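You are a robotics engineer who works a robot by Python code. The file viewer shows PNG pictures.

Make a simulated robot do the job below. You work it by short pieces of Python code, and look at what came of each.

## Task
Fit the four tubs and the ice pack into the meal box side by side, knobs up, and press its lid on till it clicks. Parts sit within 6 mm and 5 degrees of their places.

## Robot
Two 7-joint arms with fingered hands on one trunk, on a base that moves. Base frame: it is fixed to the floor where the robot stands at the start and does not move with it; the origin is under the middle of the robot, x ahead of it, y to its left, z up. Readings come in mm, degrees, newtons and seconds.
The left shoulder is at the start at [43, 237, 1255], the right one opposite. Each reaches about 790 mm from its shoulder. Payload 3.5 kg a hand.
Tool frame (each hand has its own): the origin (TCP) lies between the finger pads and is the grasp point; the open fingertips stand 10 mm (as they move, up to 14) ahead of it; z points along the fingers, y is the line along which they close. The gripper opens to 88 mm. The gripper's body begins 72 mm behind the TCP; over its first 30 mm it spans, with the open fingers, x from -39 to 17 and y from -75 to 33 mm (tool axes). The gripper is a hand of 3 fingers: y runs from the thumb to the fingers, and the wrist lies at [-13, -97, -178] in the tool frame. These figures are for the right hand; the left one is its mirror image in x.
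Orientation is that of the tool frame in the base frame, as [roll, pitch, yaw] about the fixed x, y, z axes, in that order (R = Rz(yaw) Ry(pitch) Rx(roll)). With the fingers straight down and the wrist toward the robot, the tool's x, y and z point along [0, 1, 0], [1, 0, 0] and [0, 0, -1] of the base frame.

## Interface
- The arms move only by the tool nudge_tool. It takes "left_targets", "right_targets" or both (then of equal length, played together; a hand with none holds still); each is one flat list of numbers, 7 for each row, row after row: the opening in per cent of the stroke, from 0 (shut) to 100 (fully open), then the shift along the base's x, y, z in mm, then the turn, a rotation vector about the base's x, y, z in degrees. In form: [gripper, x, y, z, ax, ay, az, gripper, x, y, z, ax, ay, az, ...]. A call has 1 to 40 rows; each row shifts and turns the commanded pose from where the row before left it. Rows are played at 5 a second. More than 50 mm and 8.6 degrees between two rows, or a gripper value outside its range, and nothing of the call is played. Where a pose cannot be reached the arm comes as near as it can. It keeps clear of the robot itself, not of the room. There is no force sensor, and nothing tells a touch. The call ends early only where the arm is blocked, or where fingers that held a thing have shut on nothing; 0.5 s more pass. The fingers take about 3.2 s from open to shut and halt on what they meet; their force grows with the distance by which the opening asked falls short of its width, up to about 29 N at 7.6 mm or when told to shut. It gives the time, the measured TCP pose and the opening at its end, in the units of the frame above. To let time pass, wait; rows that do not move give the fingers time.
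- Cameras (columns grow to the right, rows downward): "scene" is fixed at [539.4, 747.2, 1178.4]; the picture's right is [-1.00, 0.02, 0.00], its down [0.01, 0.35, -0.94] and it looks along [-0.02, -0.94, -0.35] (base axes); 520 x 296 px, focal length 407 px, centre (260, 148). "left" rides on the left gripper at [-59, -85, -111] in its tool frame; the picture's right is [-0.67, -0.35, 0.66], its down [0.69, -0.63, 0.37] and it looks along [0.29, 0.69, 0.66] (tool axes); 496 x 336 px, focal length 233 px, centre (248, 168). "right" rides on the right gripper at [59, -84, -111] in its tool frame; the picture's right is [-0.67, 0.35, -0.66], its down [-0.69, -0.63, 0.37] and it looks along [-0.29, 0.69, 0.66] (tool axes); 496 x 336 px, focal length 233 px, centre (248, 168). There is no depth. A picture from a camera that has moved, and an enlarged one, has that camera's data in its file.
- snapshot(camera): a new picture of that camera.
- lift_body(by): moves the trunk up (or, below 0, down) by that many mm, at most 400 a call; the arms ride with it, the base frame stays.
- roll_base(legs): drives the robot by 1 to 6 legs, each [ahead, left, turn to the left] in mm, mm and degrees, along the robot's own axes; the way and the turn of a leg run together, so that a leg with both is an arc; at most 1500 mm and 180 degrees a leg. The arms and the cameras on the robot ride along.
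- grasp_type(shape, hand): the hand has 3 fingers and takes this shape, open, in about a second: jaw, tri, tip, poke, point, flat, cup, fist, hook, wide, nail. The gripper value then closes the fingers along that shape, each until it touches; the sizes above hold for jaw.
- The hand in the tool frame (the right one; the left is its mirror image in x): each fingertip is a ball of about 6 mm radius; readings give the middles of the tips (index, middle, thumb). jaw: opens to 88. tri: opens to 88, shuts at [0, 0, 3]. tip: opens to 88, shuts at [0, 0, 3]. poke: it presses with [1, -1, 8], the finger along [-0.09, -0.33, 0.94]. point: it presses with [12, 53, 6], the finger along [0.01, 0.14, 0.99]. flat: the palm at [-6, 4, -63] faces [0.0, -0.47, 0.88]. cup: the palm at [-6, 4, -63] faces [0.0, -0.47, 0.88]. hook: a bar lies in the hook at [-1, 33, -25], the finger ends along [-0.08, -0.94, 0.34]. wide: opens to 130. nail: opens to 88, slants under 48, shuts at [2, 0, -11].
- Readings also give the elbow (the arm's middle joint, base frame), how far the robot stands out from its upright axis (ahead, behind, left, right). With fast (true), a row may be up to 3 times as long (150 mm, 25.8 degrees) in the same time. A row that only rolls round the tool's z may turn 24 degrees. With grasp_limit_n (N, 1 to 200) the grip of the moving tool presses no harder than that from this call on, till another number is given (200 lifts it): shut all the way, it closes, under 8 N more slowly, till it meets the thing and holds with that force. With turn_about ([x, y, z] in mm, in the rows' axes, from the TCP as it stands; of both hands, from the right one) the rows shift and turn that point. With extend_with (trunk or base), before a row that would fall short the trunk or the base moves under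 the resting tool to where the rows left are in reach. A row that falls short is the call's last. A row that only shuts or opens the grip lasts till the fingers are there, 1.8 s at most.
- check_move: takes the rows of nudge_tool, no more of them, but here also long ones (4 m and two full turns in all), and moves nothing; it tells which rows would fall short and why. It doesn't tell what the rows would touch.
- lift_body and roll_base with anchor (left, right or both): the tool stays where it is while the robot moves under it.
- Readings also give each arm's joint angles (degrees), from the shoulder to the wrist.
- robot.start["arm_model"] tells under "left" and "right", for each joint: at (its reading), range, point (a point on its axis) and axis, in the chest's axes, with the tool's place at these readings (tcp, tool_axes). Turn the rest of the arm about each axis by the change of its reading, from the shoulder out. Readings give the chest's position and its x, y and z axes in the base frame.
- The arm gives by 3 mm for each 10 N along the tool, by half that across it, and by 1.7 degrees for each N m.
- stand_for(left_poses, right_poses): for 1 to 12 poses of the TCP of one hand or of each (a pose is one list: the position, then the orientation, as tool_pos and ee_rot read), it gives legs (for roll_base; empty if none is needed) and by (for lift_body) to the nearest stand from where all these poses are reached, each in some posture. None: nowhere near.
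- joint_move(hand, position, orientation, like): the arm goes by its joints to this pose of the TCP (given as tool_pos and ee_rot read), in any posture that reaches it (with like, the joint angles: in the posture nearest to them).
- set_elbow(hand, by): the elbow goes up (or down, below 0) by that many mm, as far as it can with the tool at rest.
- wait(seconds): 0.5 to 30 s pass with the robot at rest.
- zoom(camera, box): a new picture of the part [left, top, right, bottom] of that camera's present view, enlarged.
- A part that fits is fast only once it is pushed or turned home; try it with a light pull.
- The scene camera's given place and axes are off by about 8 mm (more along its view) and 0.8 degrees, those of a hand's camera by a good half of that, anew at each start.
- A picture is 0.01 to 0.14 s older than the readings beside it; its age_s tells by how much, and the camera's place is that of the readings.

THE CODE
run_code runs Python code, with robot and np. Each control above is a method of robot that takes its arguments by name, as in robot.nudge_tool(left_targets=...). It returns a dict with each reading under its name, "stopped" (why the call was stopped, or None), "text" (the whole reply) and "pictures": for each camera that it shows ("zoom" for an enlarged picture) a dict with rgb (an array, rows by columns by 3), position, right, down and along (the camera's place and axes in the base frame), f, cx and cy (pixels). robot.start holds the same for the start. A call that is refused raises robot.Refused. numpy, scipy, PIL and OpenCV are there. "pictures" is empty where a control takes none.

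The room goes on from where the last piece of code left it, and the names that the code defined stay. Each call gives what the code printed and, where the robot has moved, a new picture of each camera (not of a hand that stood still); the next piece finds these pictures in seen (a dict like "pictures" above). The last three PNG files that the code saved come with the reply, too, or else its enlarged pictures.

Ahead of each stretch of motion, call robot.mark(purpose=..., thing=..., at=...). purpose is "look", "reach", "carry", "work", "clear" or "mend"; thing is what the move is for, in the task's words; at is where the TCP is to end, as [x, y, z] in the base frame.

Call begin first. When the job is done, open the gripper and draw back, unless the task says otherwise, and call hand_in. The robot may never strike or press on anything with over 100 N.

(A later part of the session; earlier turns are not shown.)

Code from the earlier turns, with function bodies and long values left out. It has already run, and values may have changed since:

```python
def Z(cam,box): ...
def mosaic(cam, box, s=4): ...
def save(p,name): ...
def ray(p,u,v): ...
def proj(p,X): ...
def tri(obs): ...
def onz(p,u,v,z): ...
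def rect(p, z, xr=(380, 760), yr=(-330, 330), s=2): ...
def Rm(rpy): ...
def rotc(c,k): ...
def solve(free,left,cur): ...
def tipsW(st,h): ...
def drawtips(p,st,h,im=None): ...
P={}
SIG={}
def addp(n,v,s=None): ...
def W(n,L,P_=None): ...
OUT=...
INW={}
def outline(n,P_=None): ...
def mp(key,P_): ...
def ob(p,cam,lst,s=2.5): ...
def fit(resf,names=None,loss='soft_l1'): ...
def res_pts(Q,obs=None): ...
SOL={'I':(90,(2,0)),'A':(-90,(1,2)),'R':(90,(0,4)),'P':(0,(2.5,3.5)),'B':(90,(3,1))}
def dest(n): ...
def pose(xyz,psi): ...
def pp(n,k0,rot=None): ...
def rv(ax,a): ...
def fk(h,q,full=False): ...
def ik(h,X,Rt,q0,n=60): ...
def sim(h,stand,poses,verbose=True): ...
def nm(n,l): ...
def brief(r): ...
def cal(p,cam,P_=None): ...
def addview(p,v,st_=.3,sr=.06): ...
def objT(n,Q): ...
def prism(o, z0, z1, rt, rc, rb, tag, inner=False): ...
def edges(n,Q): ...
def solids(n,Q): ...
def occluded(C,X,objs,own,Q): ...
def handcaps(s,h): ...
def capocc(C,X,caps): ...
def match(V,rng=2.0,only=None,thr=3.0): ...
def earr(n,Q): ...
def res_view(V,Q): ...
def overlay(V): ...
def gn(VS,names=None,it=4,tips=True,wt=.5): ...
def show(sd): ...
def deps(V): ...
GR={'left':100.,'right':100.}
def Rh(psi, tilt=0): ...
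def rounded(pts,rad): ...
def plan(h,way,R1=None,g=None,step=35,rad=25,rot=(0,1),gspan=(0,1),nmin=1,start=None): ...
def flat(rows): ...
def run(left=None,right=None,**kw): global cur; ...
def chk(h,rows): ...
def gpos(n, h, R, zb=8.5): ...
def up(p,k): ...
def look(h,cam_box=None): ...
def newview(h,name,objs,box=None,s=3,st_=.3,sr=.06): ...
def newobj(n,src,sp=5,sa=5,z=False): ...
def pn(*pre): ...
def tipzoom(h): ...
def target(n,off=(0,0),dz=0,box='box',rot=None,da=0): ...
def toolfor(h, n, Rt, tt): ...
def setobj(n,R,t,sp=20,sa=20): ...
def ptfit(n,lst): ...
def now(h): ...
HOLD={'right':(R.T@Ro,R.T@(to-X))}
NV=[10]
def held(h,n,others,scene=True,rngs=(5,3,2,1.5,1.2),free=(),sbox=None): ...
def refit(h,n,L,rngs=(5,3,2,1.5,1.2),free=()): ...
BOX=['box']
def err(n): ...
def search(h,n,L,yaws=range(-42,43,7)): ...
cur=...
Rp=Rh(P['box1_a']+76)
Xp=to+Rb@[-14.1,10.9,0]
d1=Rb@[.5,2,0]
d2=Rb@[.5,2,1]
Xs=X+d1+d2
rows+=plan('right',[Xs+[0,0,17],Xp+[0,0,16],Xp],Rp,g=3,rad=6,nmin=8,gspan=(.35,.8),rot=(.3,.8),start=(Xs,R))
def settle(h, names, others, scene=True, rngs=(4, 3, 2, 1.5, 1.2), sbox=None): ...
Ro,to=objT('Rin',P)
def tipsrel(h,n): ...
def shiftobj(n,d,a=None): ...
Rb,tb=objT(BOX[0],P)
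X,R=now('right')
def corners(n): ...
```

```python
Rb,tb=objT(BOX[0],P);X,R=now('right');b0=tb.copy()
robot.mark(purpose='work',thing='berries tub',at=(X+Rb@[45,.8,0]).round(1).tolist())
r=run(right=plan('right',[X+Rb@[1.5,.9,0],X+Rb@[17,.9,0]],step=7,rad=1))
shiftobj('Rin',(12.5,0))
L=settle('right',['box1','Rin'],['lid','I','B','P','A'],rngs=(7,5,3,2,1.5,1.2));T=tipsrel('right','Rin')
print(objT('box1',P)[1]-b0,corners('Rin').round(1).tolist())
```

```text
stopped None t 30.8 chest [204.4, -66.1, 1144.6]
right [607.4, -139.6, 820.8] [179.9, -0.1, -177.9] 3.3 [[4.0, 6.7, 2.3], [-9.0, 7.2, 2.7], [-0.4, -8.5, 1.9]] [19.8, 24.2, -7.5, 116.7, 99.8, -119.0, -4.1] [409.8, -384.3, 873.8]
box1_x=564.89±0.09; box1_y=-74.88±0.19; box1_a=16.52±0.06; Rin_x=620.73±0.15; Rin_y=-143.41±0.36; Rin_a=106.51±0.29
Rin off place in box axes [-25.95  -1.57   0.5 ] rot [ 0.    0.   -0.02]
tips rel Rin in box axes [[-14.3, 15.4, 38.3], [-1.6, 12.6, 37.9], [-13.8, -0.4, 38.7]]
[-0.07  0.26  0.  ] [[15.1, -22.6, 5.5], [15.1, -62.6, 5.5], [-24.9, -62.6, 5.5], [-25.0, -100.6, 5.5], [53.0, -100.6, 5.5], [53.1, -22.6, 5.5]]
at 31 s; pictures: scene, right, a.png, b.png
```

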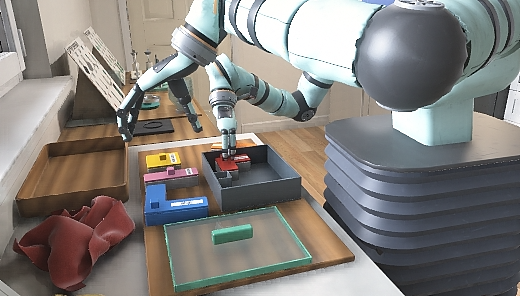

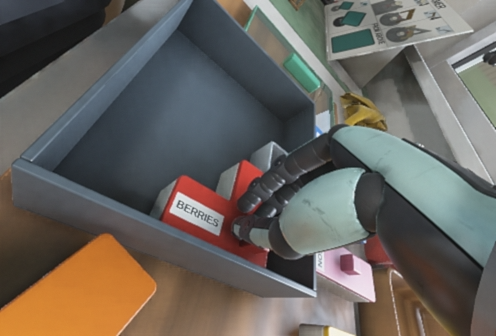

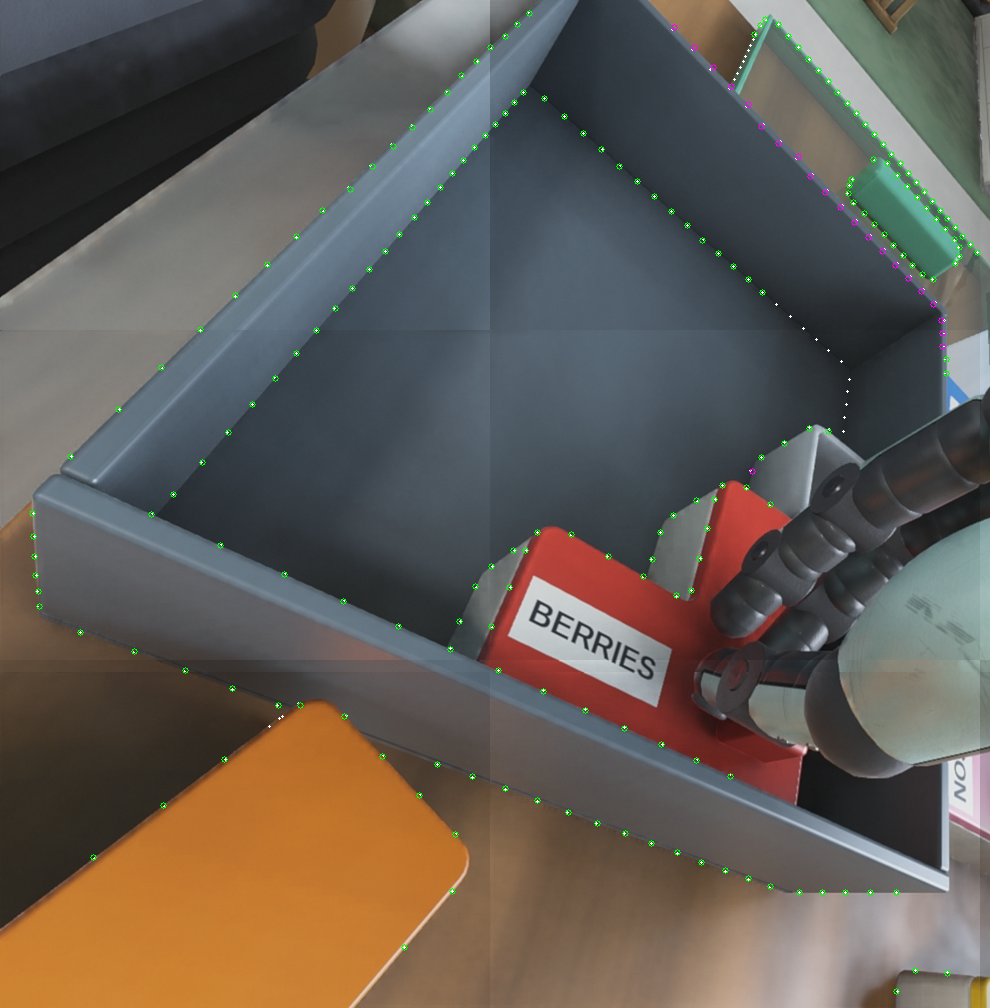

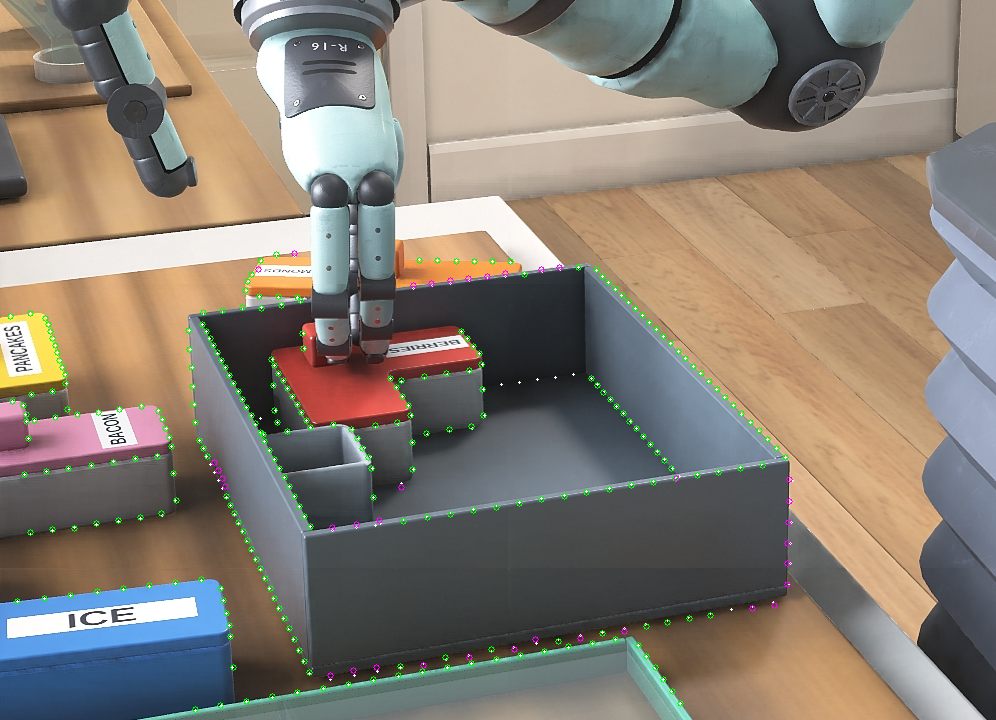

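```python
Rb,tb=objT(BOX[0],P);X,R=now('right');b0=tb.copy()
r=run(right=plan('right',[X+Rb@[27.8,0,.3]],step=9))
shiftobj('Rin',(27.5,0))
L=settle('right',['box1','Rin'],['lid','I','B','P','A'],rngs=(5,3,2,1.5,1.2));T=tipsrel('right','Rin')
print(objT('box1',P)[1]-b0,corners('Rin').round(1).tolist())
```

```text
stopped None t 31.9 chest [204.6, -66.0, 1144.6]
right [634.1, -131.8, 822.0] [179.9, -0.2, -177.9] 3.4 [[4.0, 6.7, 2.3], [-9.0, 7.2, 2.7], [-0.4, -8.5, 1.9]] [24.3, 23.8, -7.7, 110.6, 99.4, -118.1, -6.1] [430.5, -373.7, 881.1]
box1_x=564.84±0.09; box1_y=-74.77±0.17; box1_a=16.58±0.07; Rin_x=646.79±0.19; Rin_y=-135.30±0.39; Rin_a=106.55±0.36
Rin off place in box axes [ 1.27 -1.41  0.5 ] rot [ 0.    0.   -0.03]
tips rel Rin in box axes [[-14.1, 15.1, 39.1], [-1.4, 12.3, 38.6], [-13.7, -0.7, 39.4]]
[-0.05  0.12  0.  ] [[42.3, -22.4, 5.5], [42.3, -62.4, 5.5], [2.3, -62.4, 5.5], [2.3, -100.4, 5.5], [80.3, -100.4, 5.5], [80.3, -22.4, 5.5]]
at 32 s; pictures: scene, right, a.png, b.png
```

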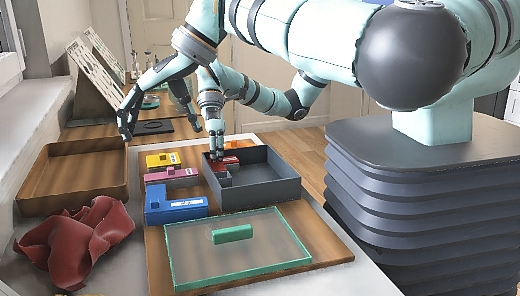

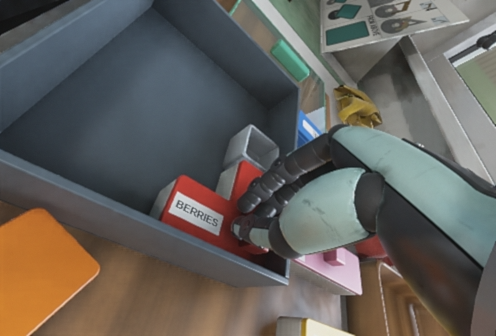

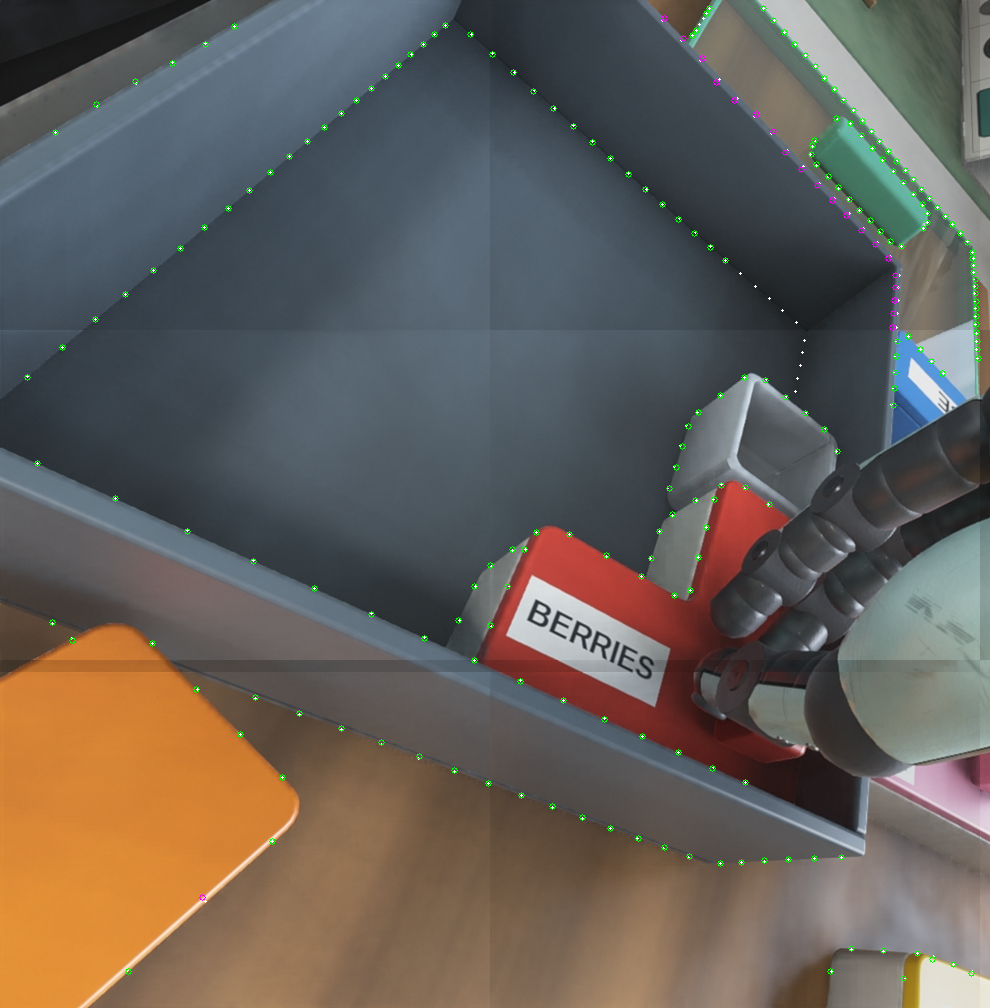

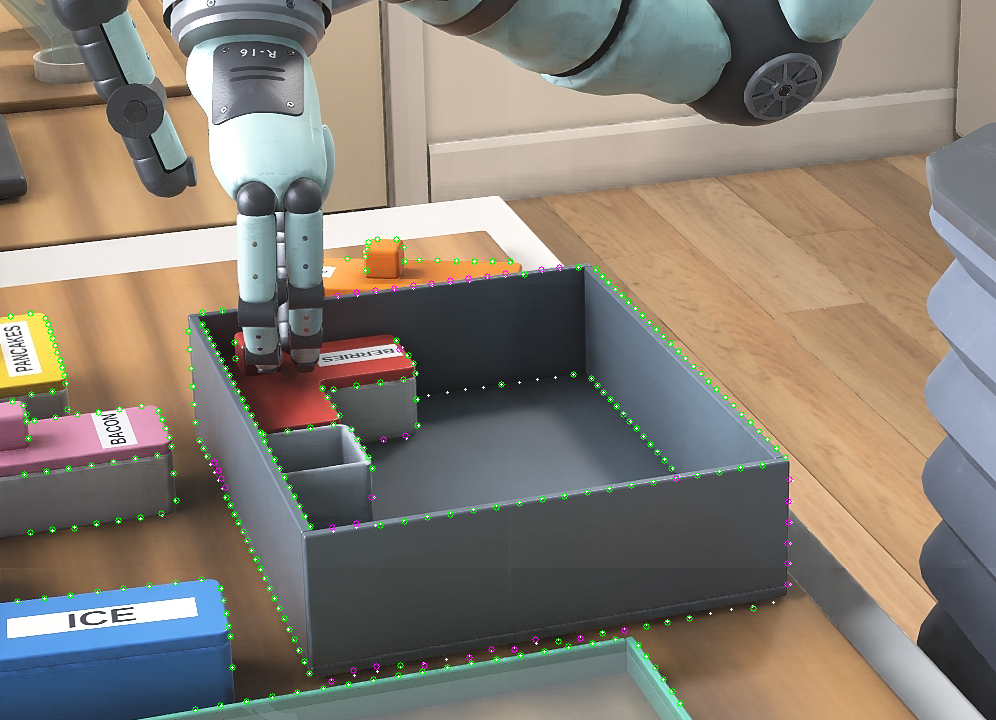

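```python
Rb,tb=objT(BOX[0],P);X,R=now('right')
def gtip(n,R,zb=8.5): return np.array([P[n+'_x'],P[n+'_y'],P['z0']+29.7+zb])-R@[0,0,3]
Rg=Rh(P['A_a']+90);Xg=gtip('A',Rg);print(Xg)
robot.mark(purpose='reach',thing='almonds tub',at=Xg.round(1).tolist())
rows=plan('right',[X+Rb@[-6,5,42],Xg+[0,0,48],Xg+[0,0,32]],Rg,g=40,rad=[20,15],rot=(.2,.9),gspan=(.3,1));print(len(rows))
r=run(right=rows)
r=robot.grasp_type(shape='tip',hand='right');cur={**cur,**r};GR['right']=100
print(r['clock'],r['right_finger_gap'],r['right_fingertips'],r['right_tool_pos'])
L=settle('right',['A'],['box1','Rin','lid','I','B','P']);print([round(P[k],2) for k in pn(L[0]['p']['vid'])])
```

```text
[ 601.89 -255.96  815.92]
8
stopped None t 34.7 chest [204.7, -66.6, 1143.5]
right [603.6, -255.6, 849.7] [-180.0, 0.5, 172.3] 35.0 [[4.9, 22.7, 2.7], [-10.8, 23.7, 2.9], [0.0, -24.1, 1.9]] [9.0, 35.2, 9.5, 123.2, 111.5, -119.4, -3.5] [366.6, -458.2, 894.2]
35.6 78.6 [[-0.1, 48.9, 2.2], [-8.2, -2.8, -37.6], [-0.3, -50.3, 1.3]] [603.6, -255.7, 849.2]
A_x=601.80±0.20; A_y=-256.53±0.21; A_a=-7.95±0.21
A off place in box axes [ -36.46 -184.75   -5.  ] rot [ 0.    0.   65.46]
[0.1, 0.01, 0.89, 0.07, 1.09, 0.07]
at 36 s; pictures: scene, right, a.png, b.png
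```

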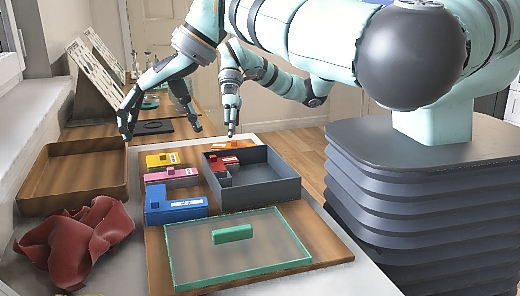

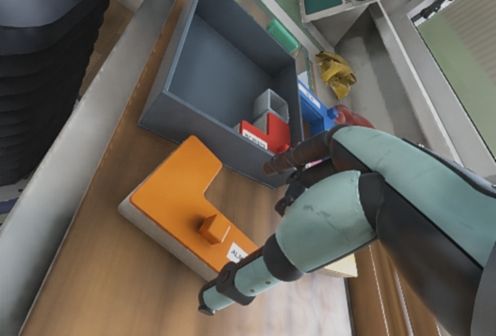

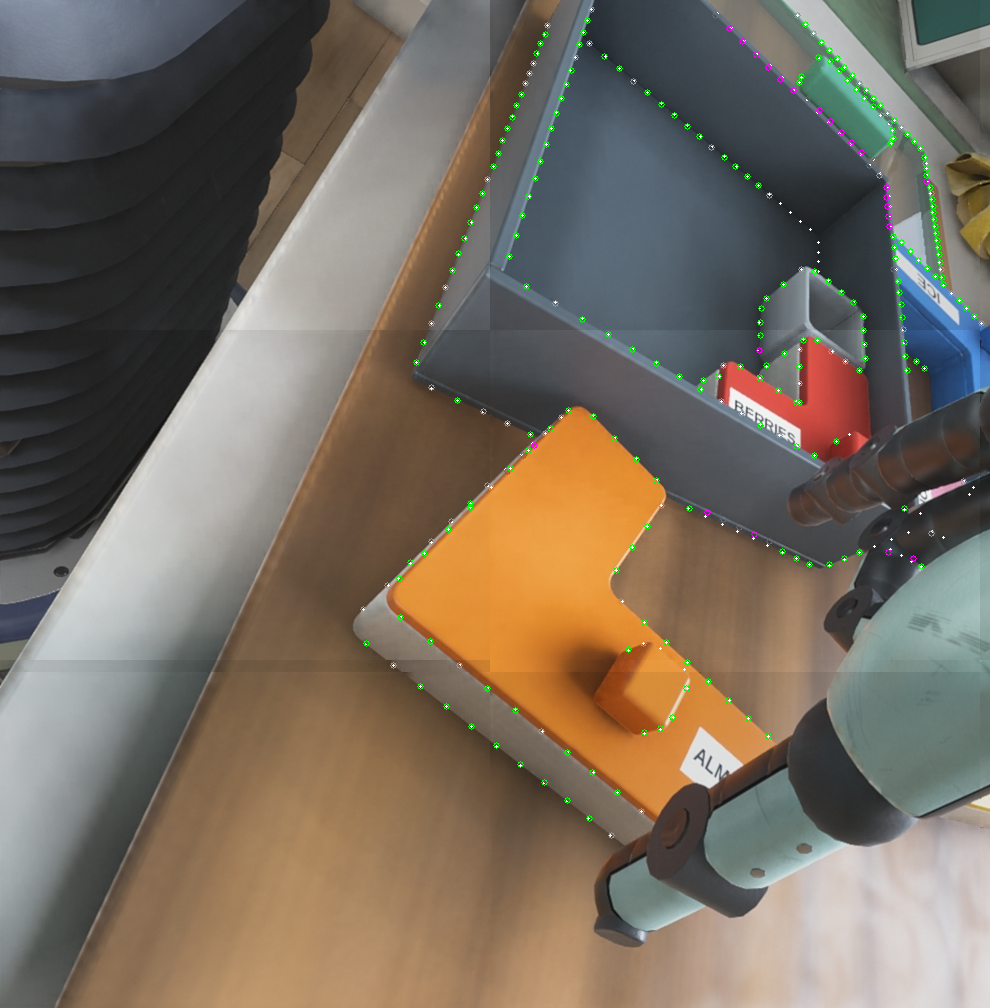

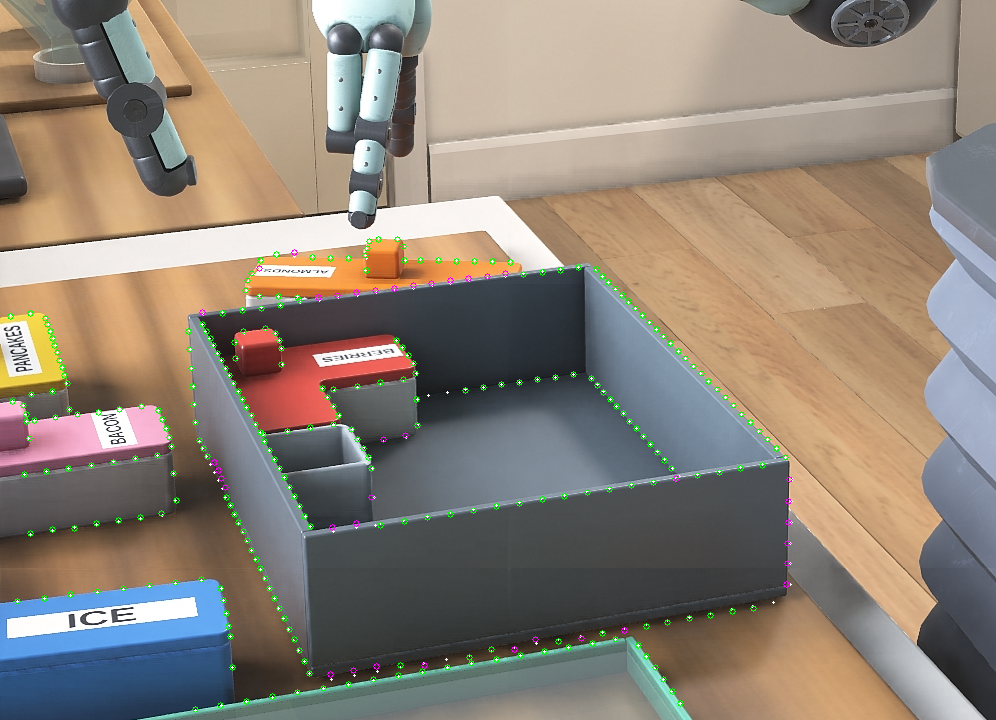

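```python
def vt(L): v=L[0]['p']['vid'];return np.array([P[f'{v}_t{i}'] for i in range(3)])
Rg=Rh(P['A_a']+90);Xg=gtip('A',Rg,8)+Rg@[1,0,0]
r=run(right=plan('right',[Xg-vt(L)],Rg,g=32,step=12,gspan=(0,.9)))
def tipsobj(h,n,L):
    X,R=now(h);Ro,to=objT(n,P);print('tips in',n,((X+vt(L)+np.array(cur[h+'_fingertips'])@R.T-to)@Ro).round(1).tolist(),'view t',vt(L))
def tz(h):
    z=Z(h,[170,165,294,249] if h=='right' else [202,165,326,249]);c=up(cal(z,h),2);save(drawtips(c,cur,h),'c.png')
L=settle('right',['A'],['box1','Rin','lid','I','B','P']);tipsobj('right','A',L);tz('right')
```

```text
stopped None t 38.4 chest [204.5, -66.6, 1143.9]
right [600.5, -258.5, 814.6] [-180.0, -0.1, 171.9] 32.0 [[-0.6, 20.4, 3.3], [-7.9, -3.1, -39.8], [-0.5, -21.1, 2.2]] [6.5, 30.0, 9.7, 120.0, 106.5, -119.2, -9.6] [346.9, -439.0, 880.7]
A_x=601.93±0.23; A_y=-256.58±0.24; A_a=-7.76±0.19
A off place in box axes [ -36.35 -184.84   -5.  ] rot [ 0.    0.   65.66]
tips in A [[-1.1, 19.2, 37.3], [6.1, -4.3, 80.3], [-1.5, -22.3, 38.4]] view t [-0.62 -0.27  0.23]
at 38 s; pictures: scene, right, a.png, b.png, c.png
```

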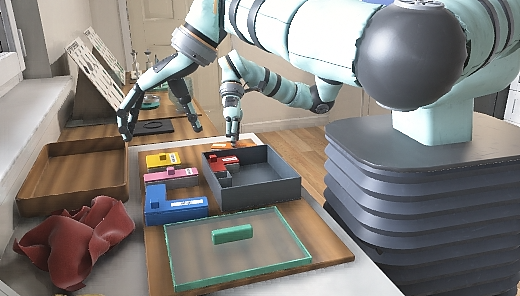

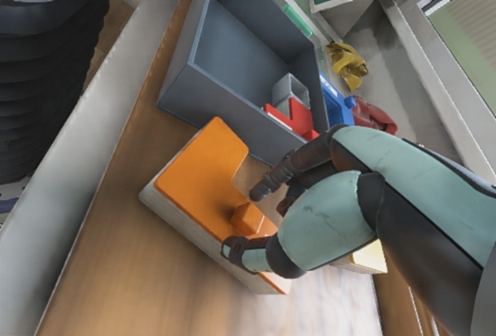

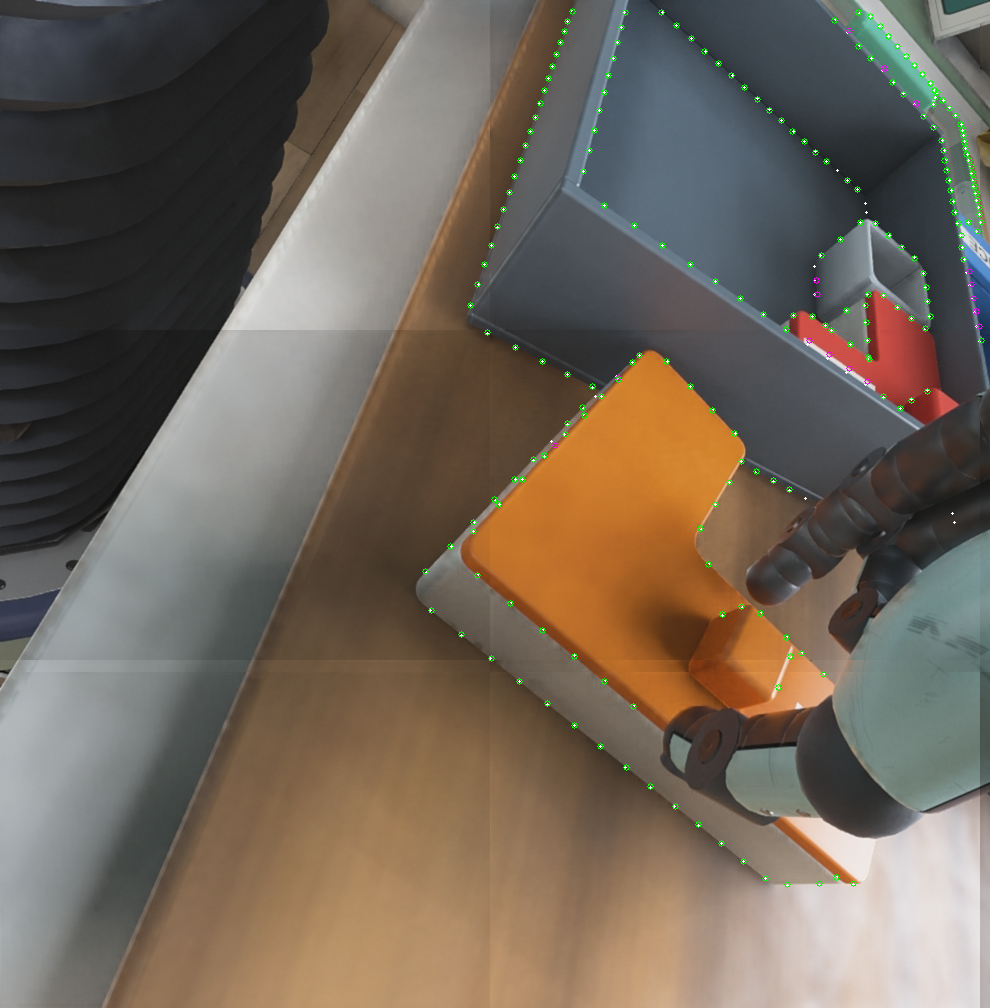

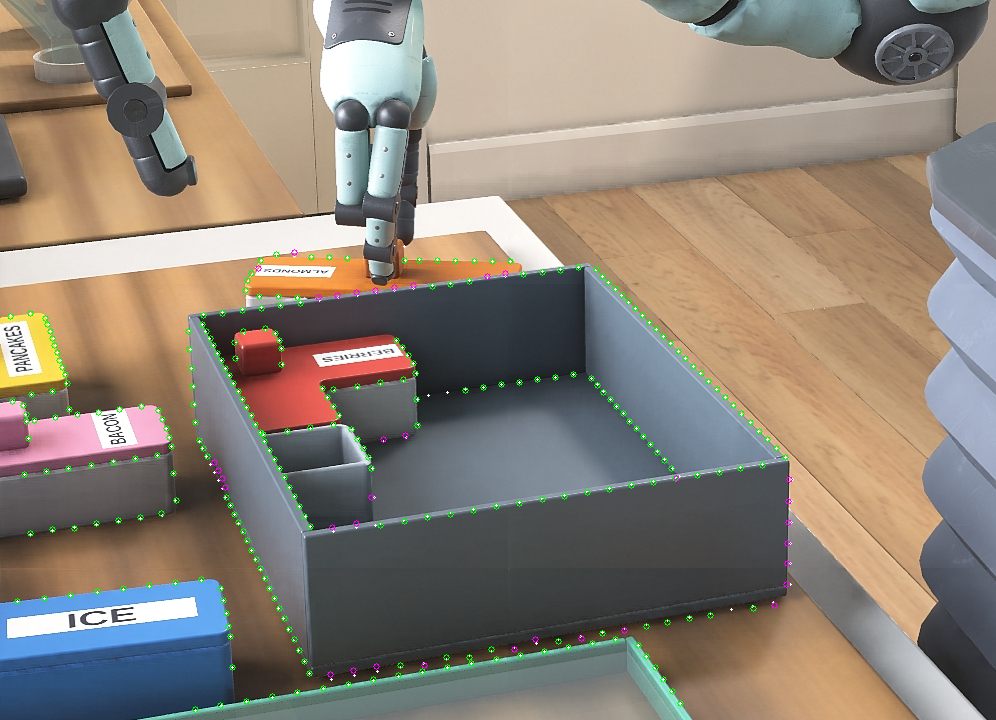

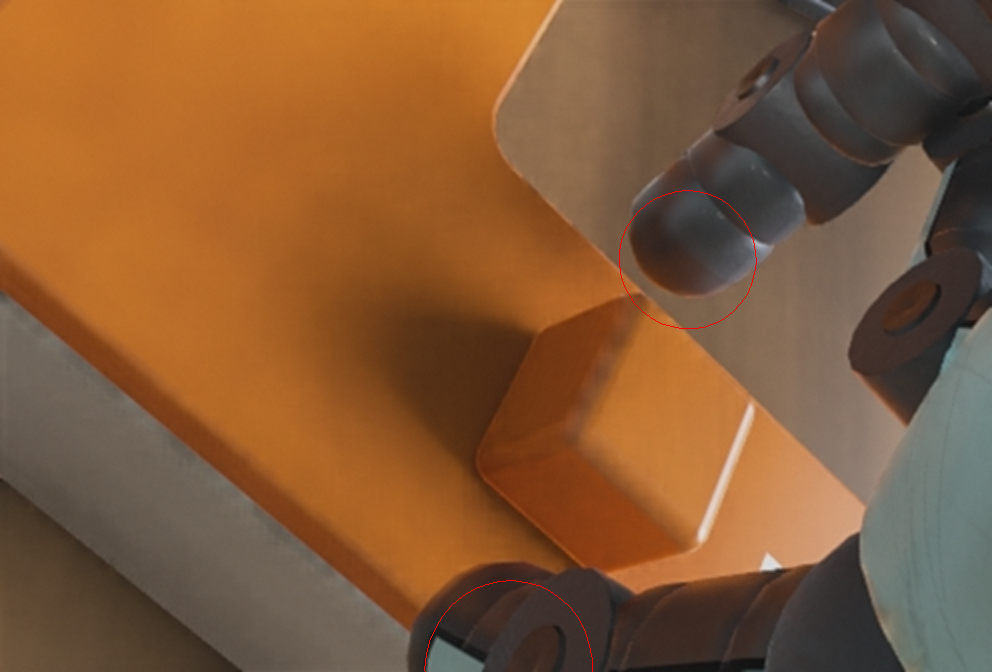

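```python
d=Rg@[0,1,0]
r=run(right=[[24,*d,0,0,0],[0,0,0,0,0,0,0]],grasp_limit_n=12)
def sethold(h,n,L=None):
    X,R=now(h);Ro,to=objT(n,P);HOLD[h]=(R.T@Ro,R.T@(to-X))
sethold('right','A');X,R=now('right')
Xe,Re=toolfor('right','A',*target('A',box='box1'))
robot.mark(purpose='carry',thing='almonds tub',at=Xe.round(1).tolist())
r=run(right=plan('right',[X+[0,0,22]],step=9))
L=held('right','A1',['box1','Rin','lid','I','B','P']);search('right','A1',L,range(-14,15,7));tz('right')
```

```text
stopped None t 40.1 chest [204.5, -66.6, 1143.9]
right [600.2, -257.8, 817.0] [-180.0, -0.1, 171.9] 12.5 [[0.7, 9.3, 3.1], [-7.1, -3.0, -43.6], [0.2, -12.0, 1.7]] [6.6, 30.0, 9.6, 120.1, 106.4, -119.2, -9.5] [349.8, -442.0, 880.8]
stopped None t 41.4 chest [204.6, -66.7, 1143.9]
right [599.3, -255.7, 837.4] [-180.0, -0.1, 171.9] 12.3 [[1.6, 10.7, 2.9], [-6.5, -3.3, -48.8], [0.6, -11.7, 1.5]] [7.8, 33.9, 9.2, 122.3, 109.7, -118.8, -5.3] [358.5, -453.7, 890.2]
A1_x=603.00±0.20; A1_y=-257.46±0.25; A1_z=21.33±0.18; A1_a=-3.14±0.19; A1_u=-1.39±0.34; A1_v=-2.43±0.25
view t [0.15, 1.13, 1.69] w [0.04, 0.11, 0.18]
tips in obj [[-2.5, 11.0, 37.6], [6.7, -4.8, 88.6], [-3.4, -11.4, 38.6]]
A1 off place in box axes [ -35.58 -185.99   16.33] rot [-2.94 -0.44 70.26]
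score 94
A1_x=603.00±0.20; A1_y=-257.47±0.25; A1_z=21.33±0.18; A1_a=-3.14±0.19; A1_u=-1.39±0.34; A1_v=-2.43±0.25
view t [0.15, 1.13, 1.69] w [0.04, 0.11, 0.18]
tips in obj [[-2.5, 11.0, 37.6], [6.7, -4.8, 88.6], [-3.4, -11.4, 38.6]]
A1 off place in box axes [ -35.58 -185.99   16.33] rot [-2.95 -0.44 70.26]
at 41 s; pictures: scene, right, a.png, b.png, c.png
```

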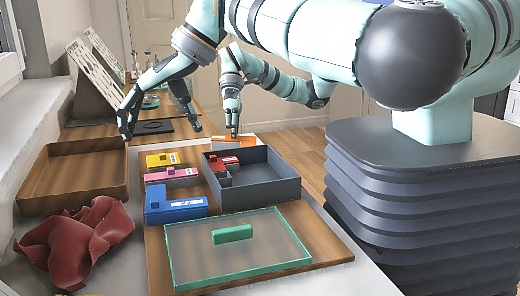

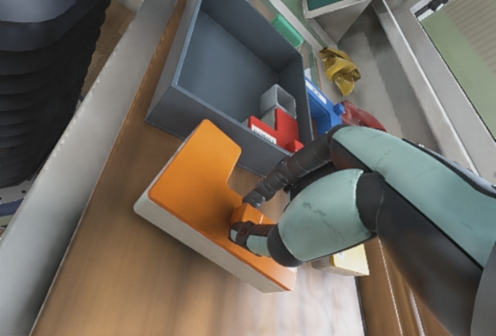

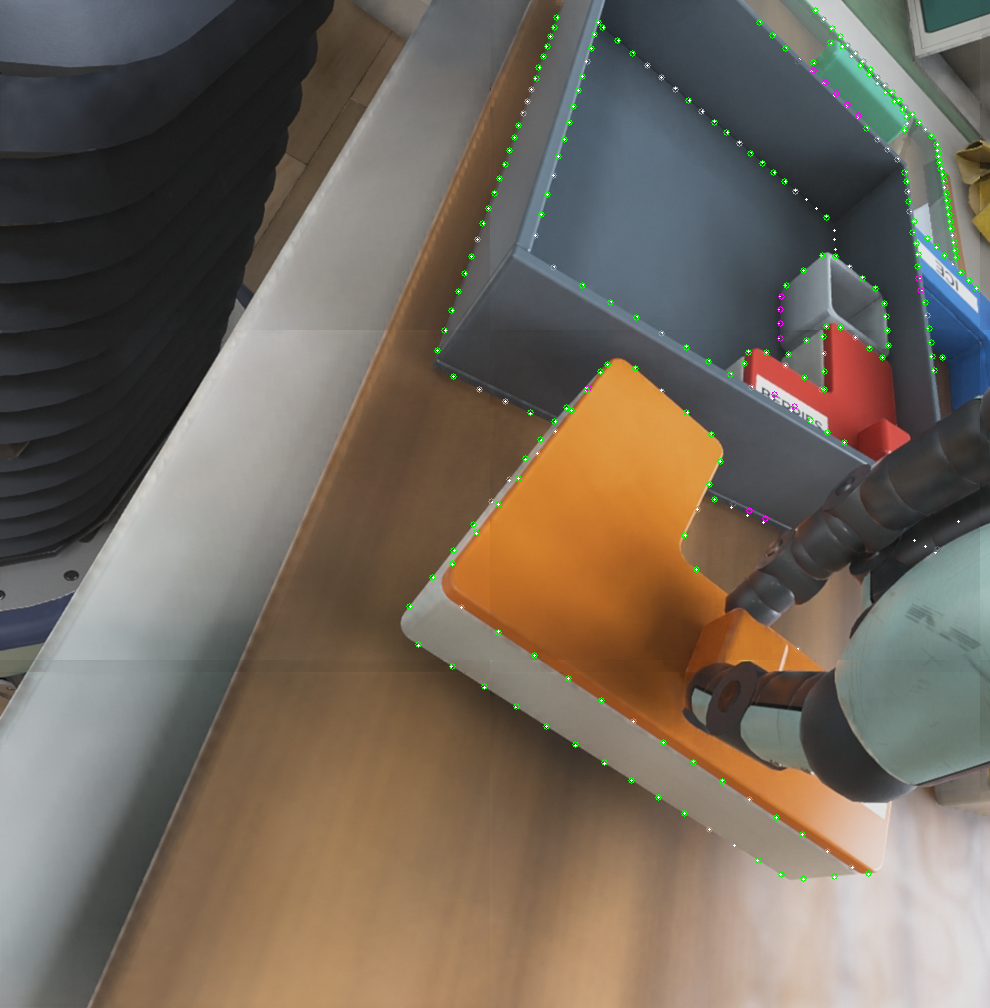

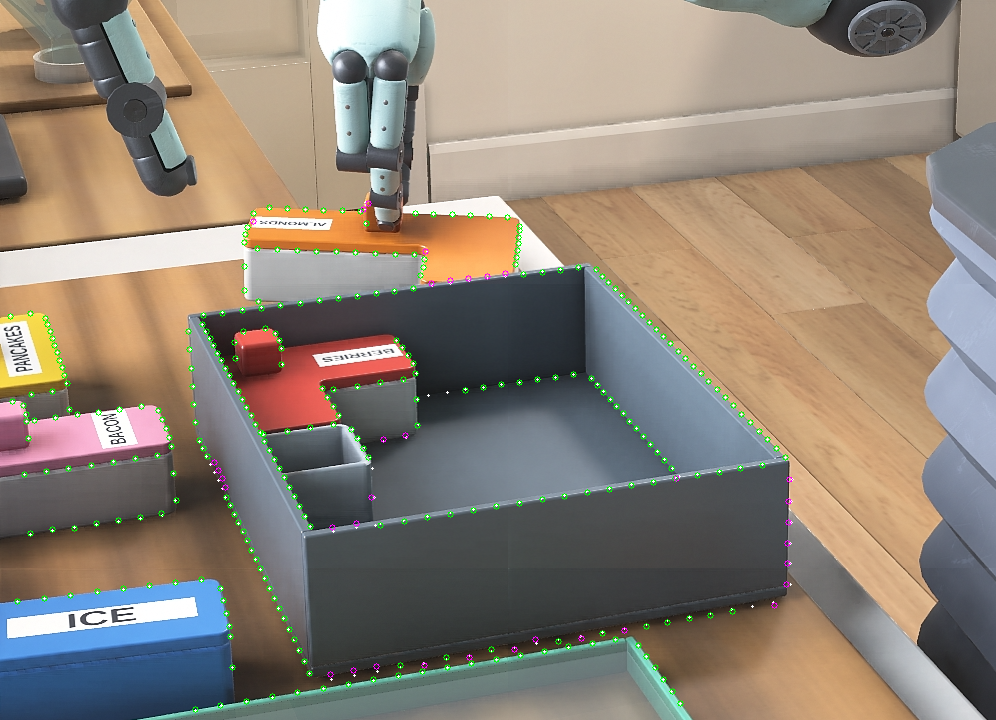

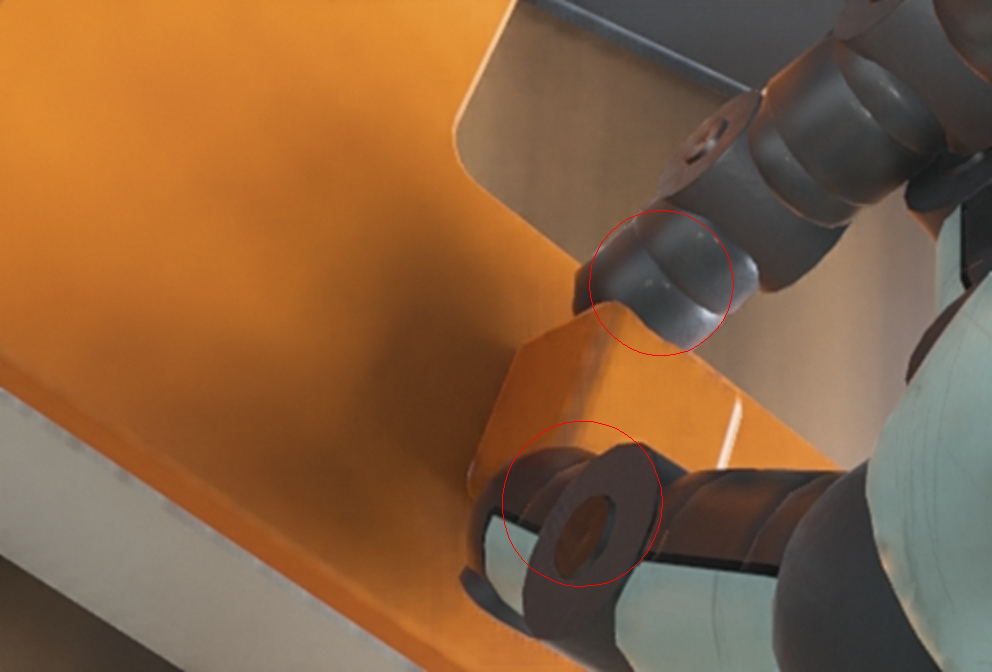

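```python
X,R=now('right')
Xe,Re=toolfor('right','A1',*target('A',box='box1',off=(-20,11),dz=13))
rows=plan('right',[[X[0],X[1],897],[Xe[0],Xe[1],897],Xe],Re,rad=[30,35],rot=(.14,.85),step=38);print(len(rows));chk('right',rows)
r=run(right=rows)
OTH=['box1','Rin','lid','I','B','P']
L=held('right','A2',OTH);search('right','A2',L,range(-14,15,7))
```

```text
17
every row is in reach
right fingertips at the last pose, as now bent (base frame): [[573.0, -59.0, 830.0], [560.0, -73.0, 882.0], [551.0, -65.0, 831.0]]
stopped None t 45.2 chest [205.1, -66.6, 1145.0]
right [562.5, -62.2, 833.2] [179.0, -2.5, 102.0] 12.5 [[0.4, 11.3, 3.1], [-6.9, -1.6, -50.2], [1.0, -12.5, 2.1]] [17.9, 13.9, -40.1, 133.6, 36.5, -129.4, 91.6] [379.7, -324.5, 853.5]
A2_x=561.61±0.20; A2_y=-64.32±0.24; A2_z=18.20±0.27; A2_a=-81.28±0.19; A2_u=-1.07±0.32; A2_v=-0.46±0.38
view t [1.5, -0.68, 0.73] w [0.06, 0.02, -0.01]
tips in obj [[-3.5, 11.5, 37.8], [8.0, -1.5, 90.3], [-2.7, -12.3, 38.5]]
A2 off place in box axes [-20.12  10.94  13.2 ] rot [-1.15 -0.22 -7.86]
score 85
A2_x=561.71±0.20; A2_y=-64.34±0.23; A2_z=18.46±0.25; A2_a=-81.31±0.18; A2_u=-1.22±0.29; A2_v=-0.39±0.36
view t [1.73, -0.64, 1.0] w [0.05, 0.05, -0.01]
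tips in obj [[-3.4, 11.4, 37.5], [8.1, -1.7, 90.0], [-2.6, -12.4, 38.2]]
A2 off place in box axes [-20.03  10.88  13.46] rot [-1.28 -0.12 -7.89]
at 45 s; pictures: scene, right, a.png, b.png
```

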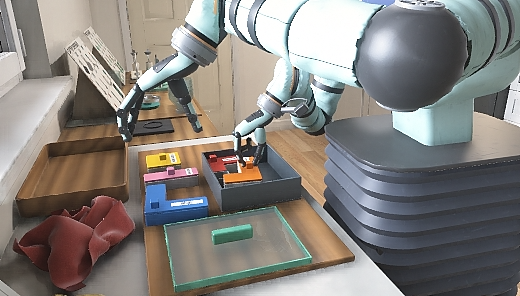

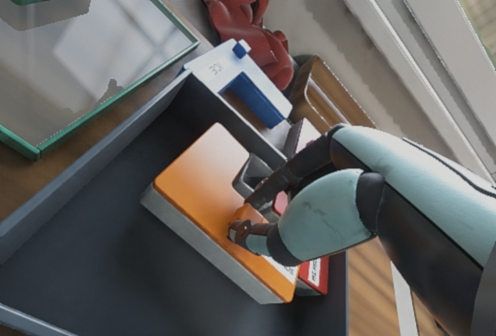

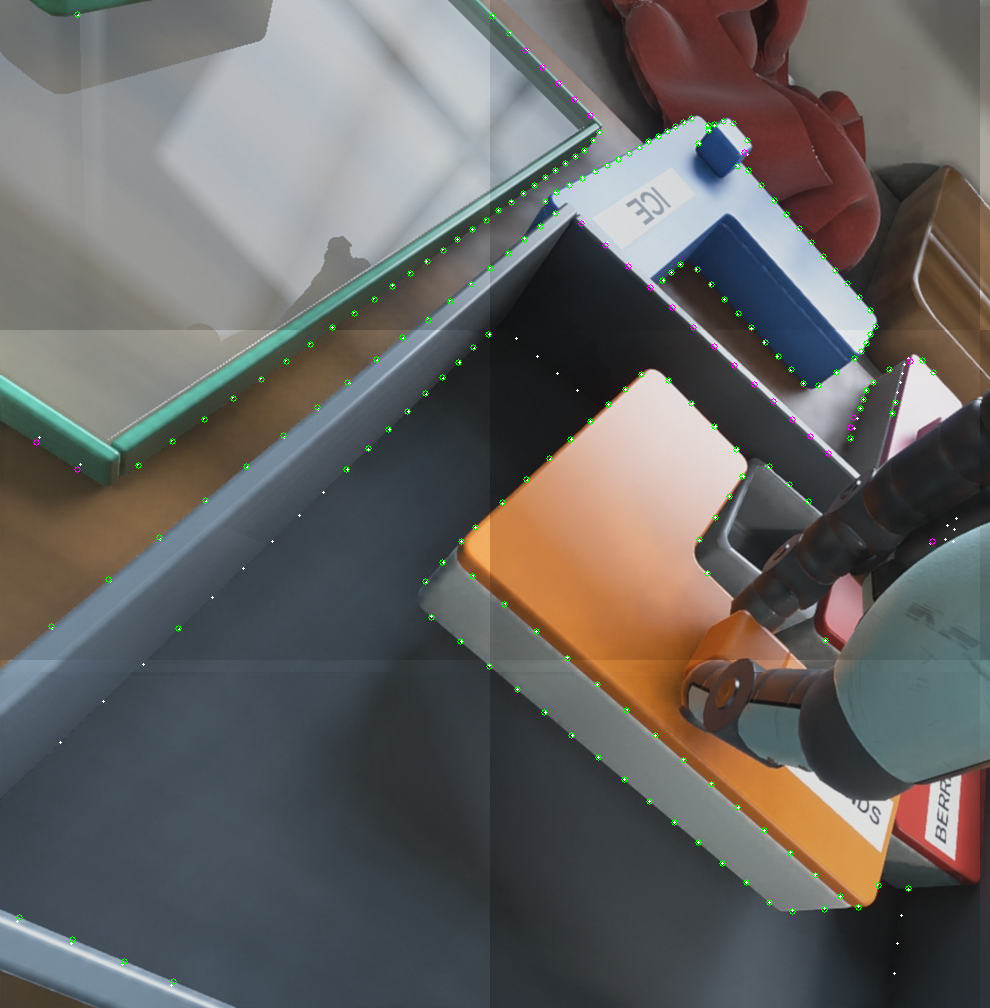

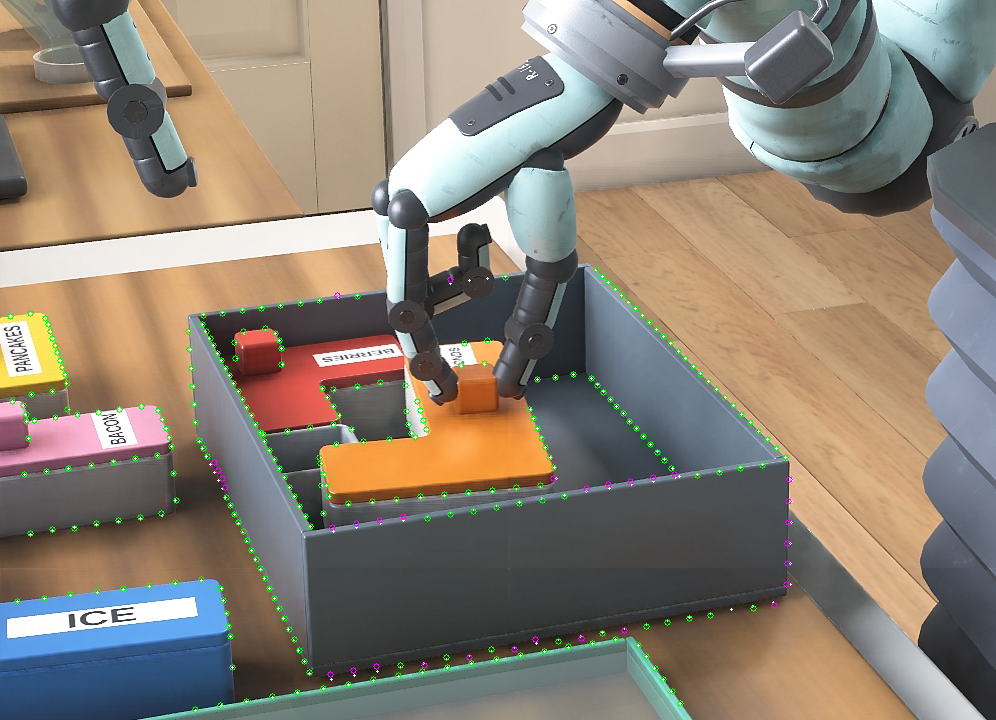

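```python
Xe,Re=toolfor('right','A2',*target('A',box='box1',off=(-6,4.5),dz=.8,da=-2))
r=run(right=plan('right',[Xe+[0,0,4],Xe],Re,nmin=6,rad=8,rot=(0,.7)),grasp_limit_n=6)
L=held('right','A3',OTH);search('right','A3',L,range(-7,8,7));print(corners('A3').round(1).tolist())
```

```text
stopped None t 47.2 chest [205.1, -66.7, 1145.0]
right [578.0, -65.6, 820.5] [179.1, -4.1, 107.7] 13.3 [[1.0, 10.8, 3.2], [-6.9, -1.6, -50.2], [0.1, -12.5, 2.1]] [19.8, 21.1, -38.7, 131.6, 39.5, -117.2, 85.3] [396.3, -356.4, 860.2]
A3_x=577.53±0.21; A3_y=-66.87±0.21; A3_z=5.38±0.24; A3_a=-70.45±0.17; A3_u=0.13±0.28; A3_v=-0.50±0.37
view t [0.76, 0.47, 0.92] w [0.06, -0.02, 0.11]
tips in obj [[-2.4, 11.2, 37.3], [8.9, -1.9, 89.9], [-2.2, -12.1, 38.2]]
A3 off place in box axes [-5.58  3.95  0.38] rot [-0.04 -0.52  2.96]
score 81
A3_x=577.53±0.21; A3_y=-66.87±0.21; A3_z=5.38±0.24; A3_a=-70.45±0.17; A3_u=0.12±0.28; A3_v=-0.51±0.37
view t [0.76, 0.47, 0.92] w [0.06, -0.02, 0.11]
tips in obj [[-2.4, 11.3, 37.3], [8.9, -1.9, 89.9], [-2.2, -12.1, 38.2]]
A3 off place in box axes [-5.58  3.95  0.38] rot [-0.04 -0.52  2.96]
[[36.4, -54.0, 5.6], [32.3, 25.9, 5.5], [72.3, 28.0, 5.9], [70.3, 65.9, 5.9], [-7.6, 61.9, 5.2], [-1.5, -56.0, 5.3]]
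at 47 s; pictures: scene, right, a.png, b.png
```

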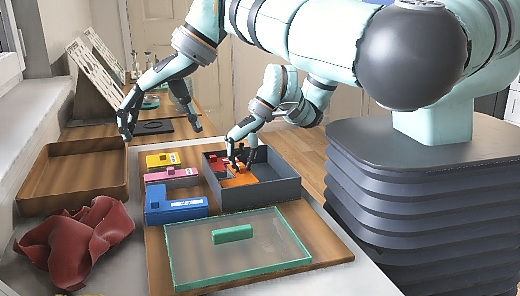

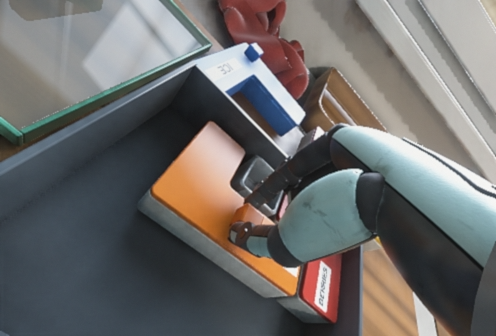

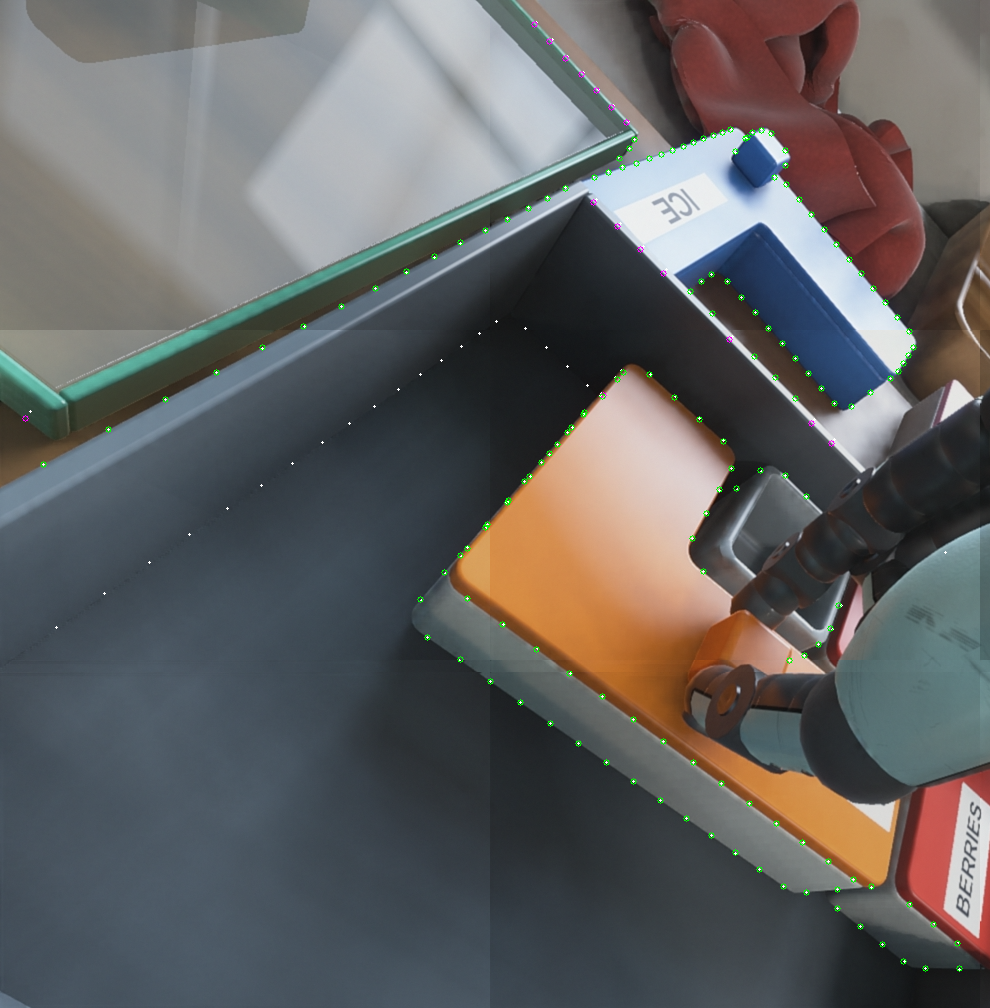

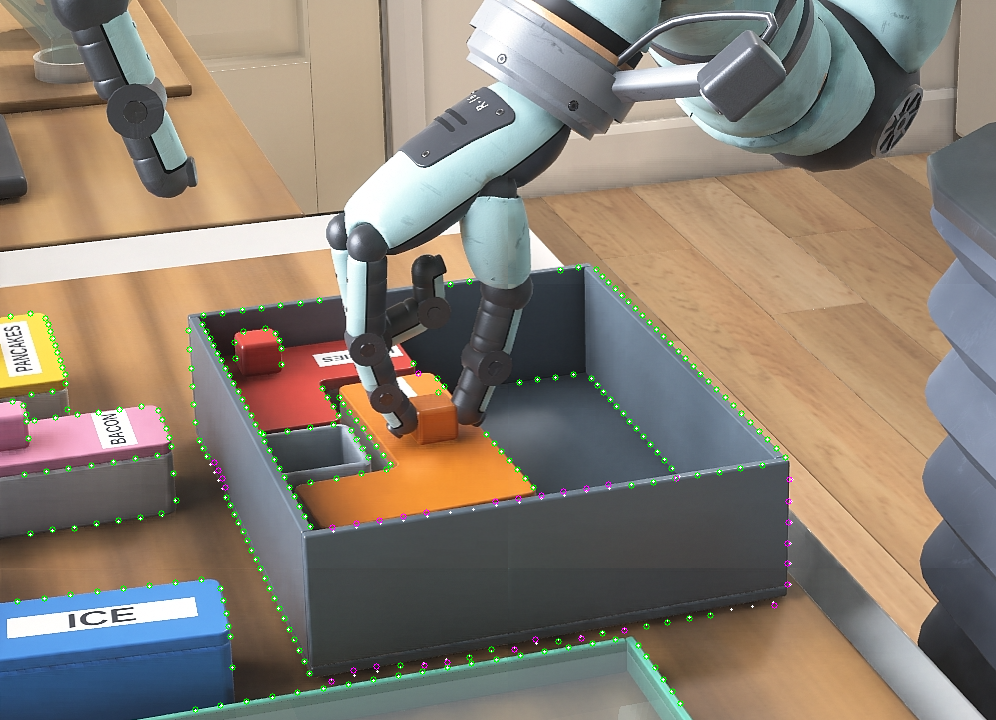

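```python
Xe,Re=toolfor('right','A3',*target('A',box='box1',off=(1.5,-1.2),dz=.4))
r=run(right=plan('right',[Xe],Re,nmin=4,rot=(0,.7)))
L=held('right','A4',OTH,free=['box1'],rngs=(3,2,1.5,1.2));print(corners('A4').round(1).tolist())
```

```text
stopped None t 48.4 chest [204.8, -66.7, 1145.0]
right [586.4, -67.8, 819.7] [179.3, -4.3, 104.7] 13.3 [[1.0, 10.8, 3.2], [-6.9, -1.6, -50.2], [0.1, -12.5, 2.1]] [19.9, 19.9, -37.4, 130.4, 39.1, -118.4, 86.6] [395.9, -351.8, 859.4]
box1_x=564.75±0.10; box1_y=-74.68±0.20; box1_a=16.57±0.08; A4_x=585.72±0.26; A4_y=-69.83±0.30; A4_z=5.53±0.34; A4_a=-73.61±0.21; A4_u=-0.09±0.44; A4_v=-0.62±0.55
view t [0.89, 1.48, 1.0] w [0.11, -0.01, 0.11]
tips in obj [[-1.7, 11.4, 36.9], [10.0, -1.5, 89.5], [-1.4, -11.9, 37.9]]
A4 off place in box axes [ 1.48 -1.33  0.53] rot [-0.26 -0.57 -0.17]
[[40.3, -60.4, 6.0], [40.5, 19.6, 5.6], [80.5, 19.5, 6.0], [80.7, 57.5, 5.8], [2.7, 57.7, 5.1], [2.3, -60.3, 5.6]]
at 48 s; pictures: scene, right, a.png, b.png
```

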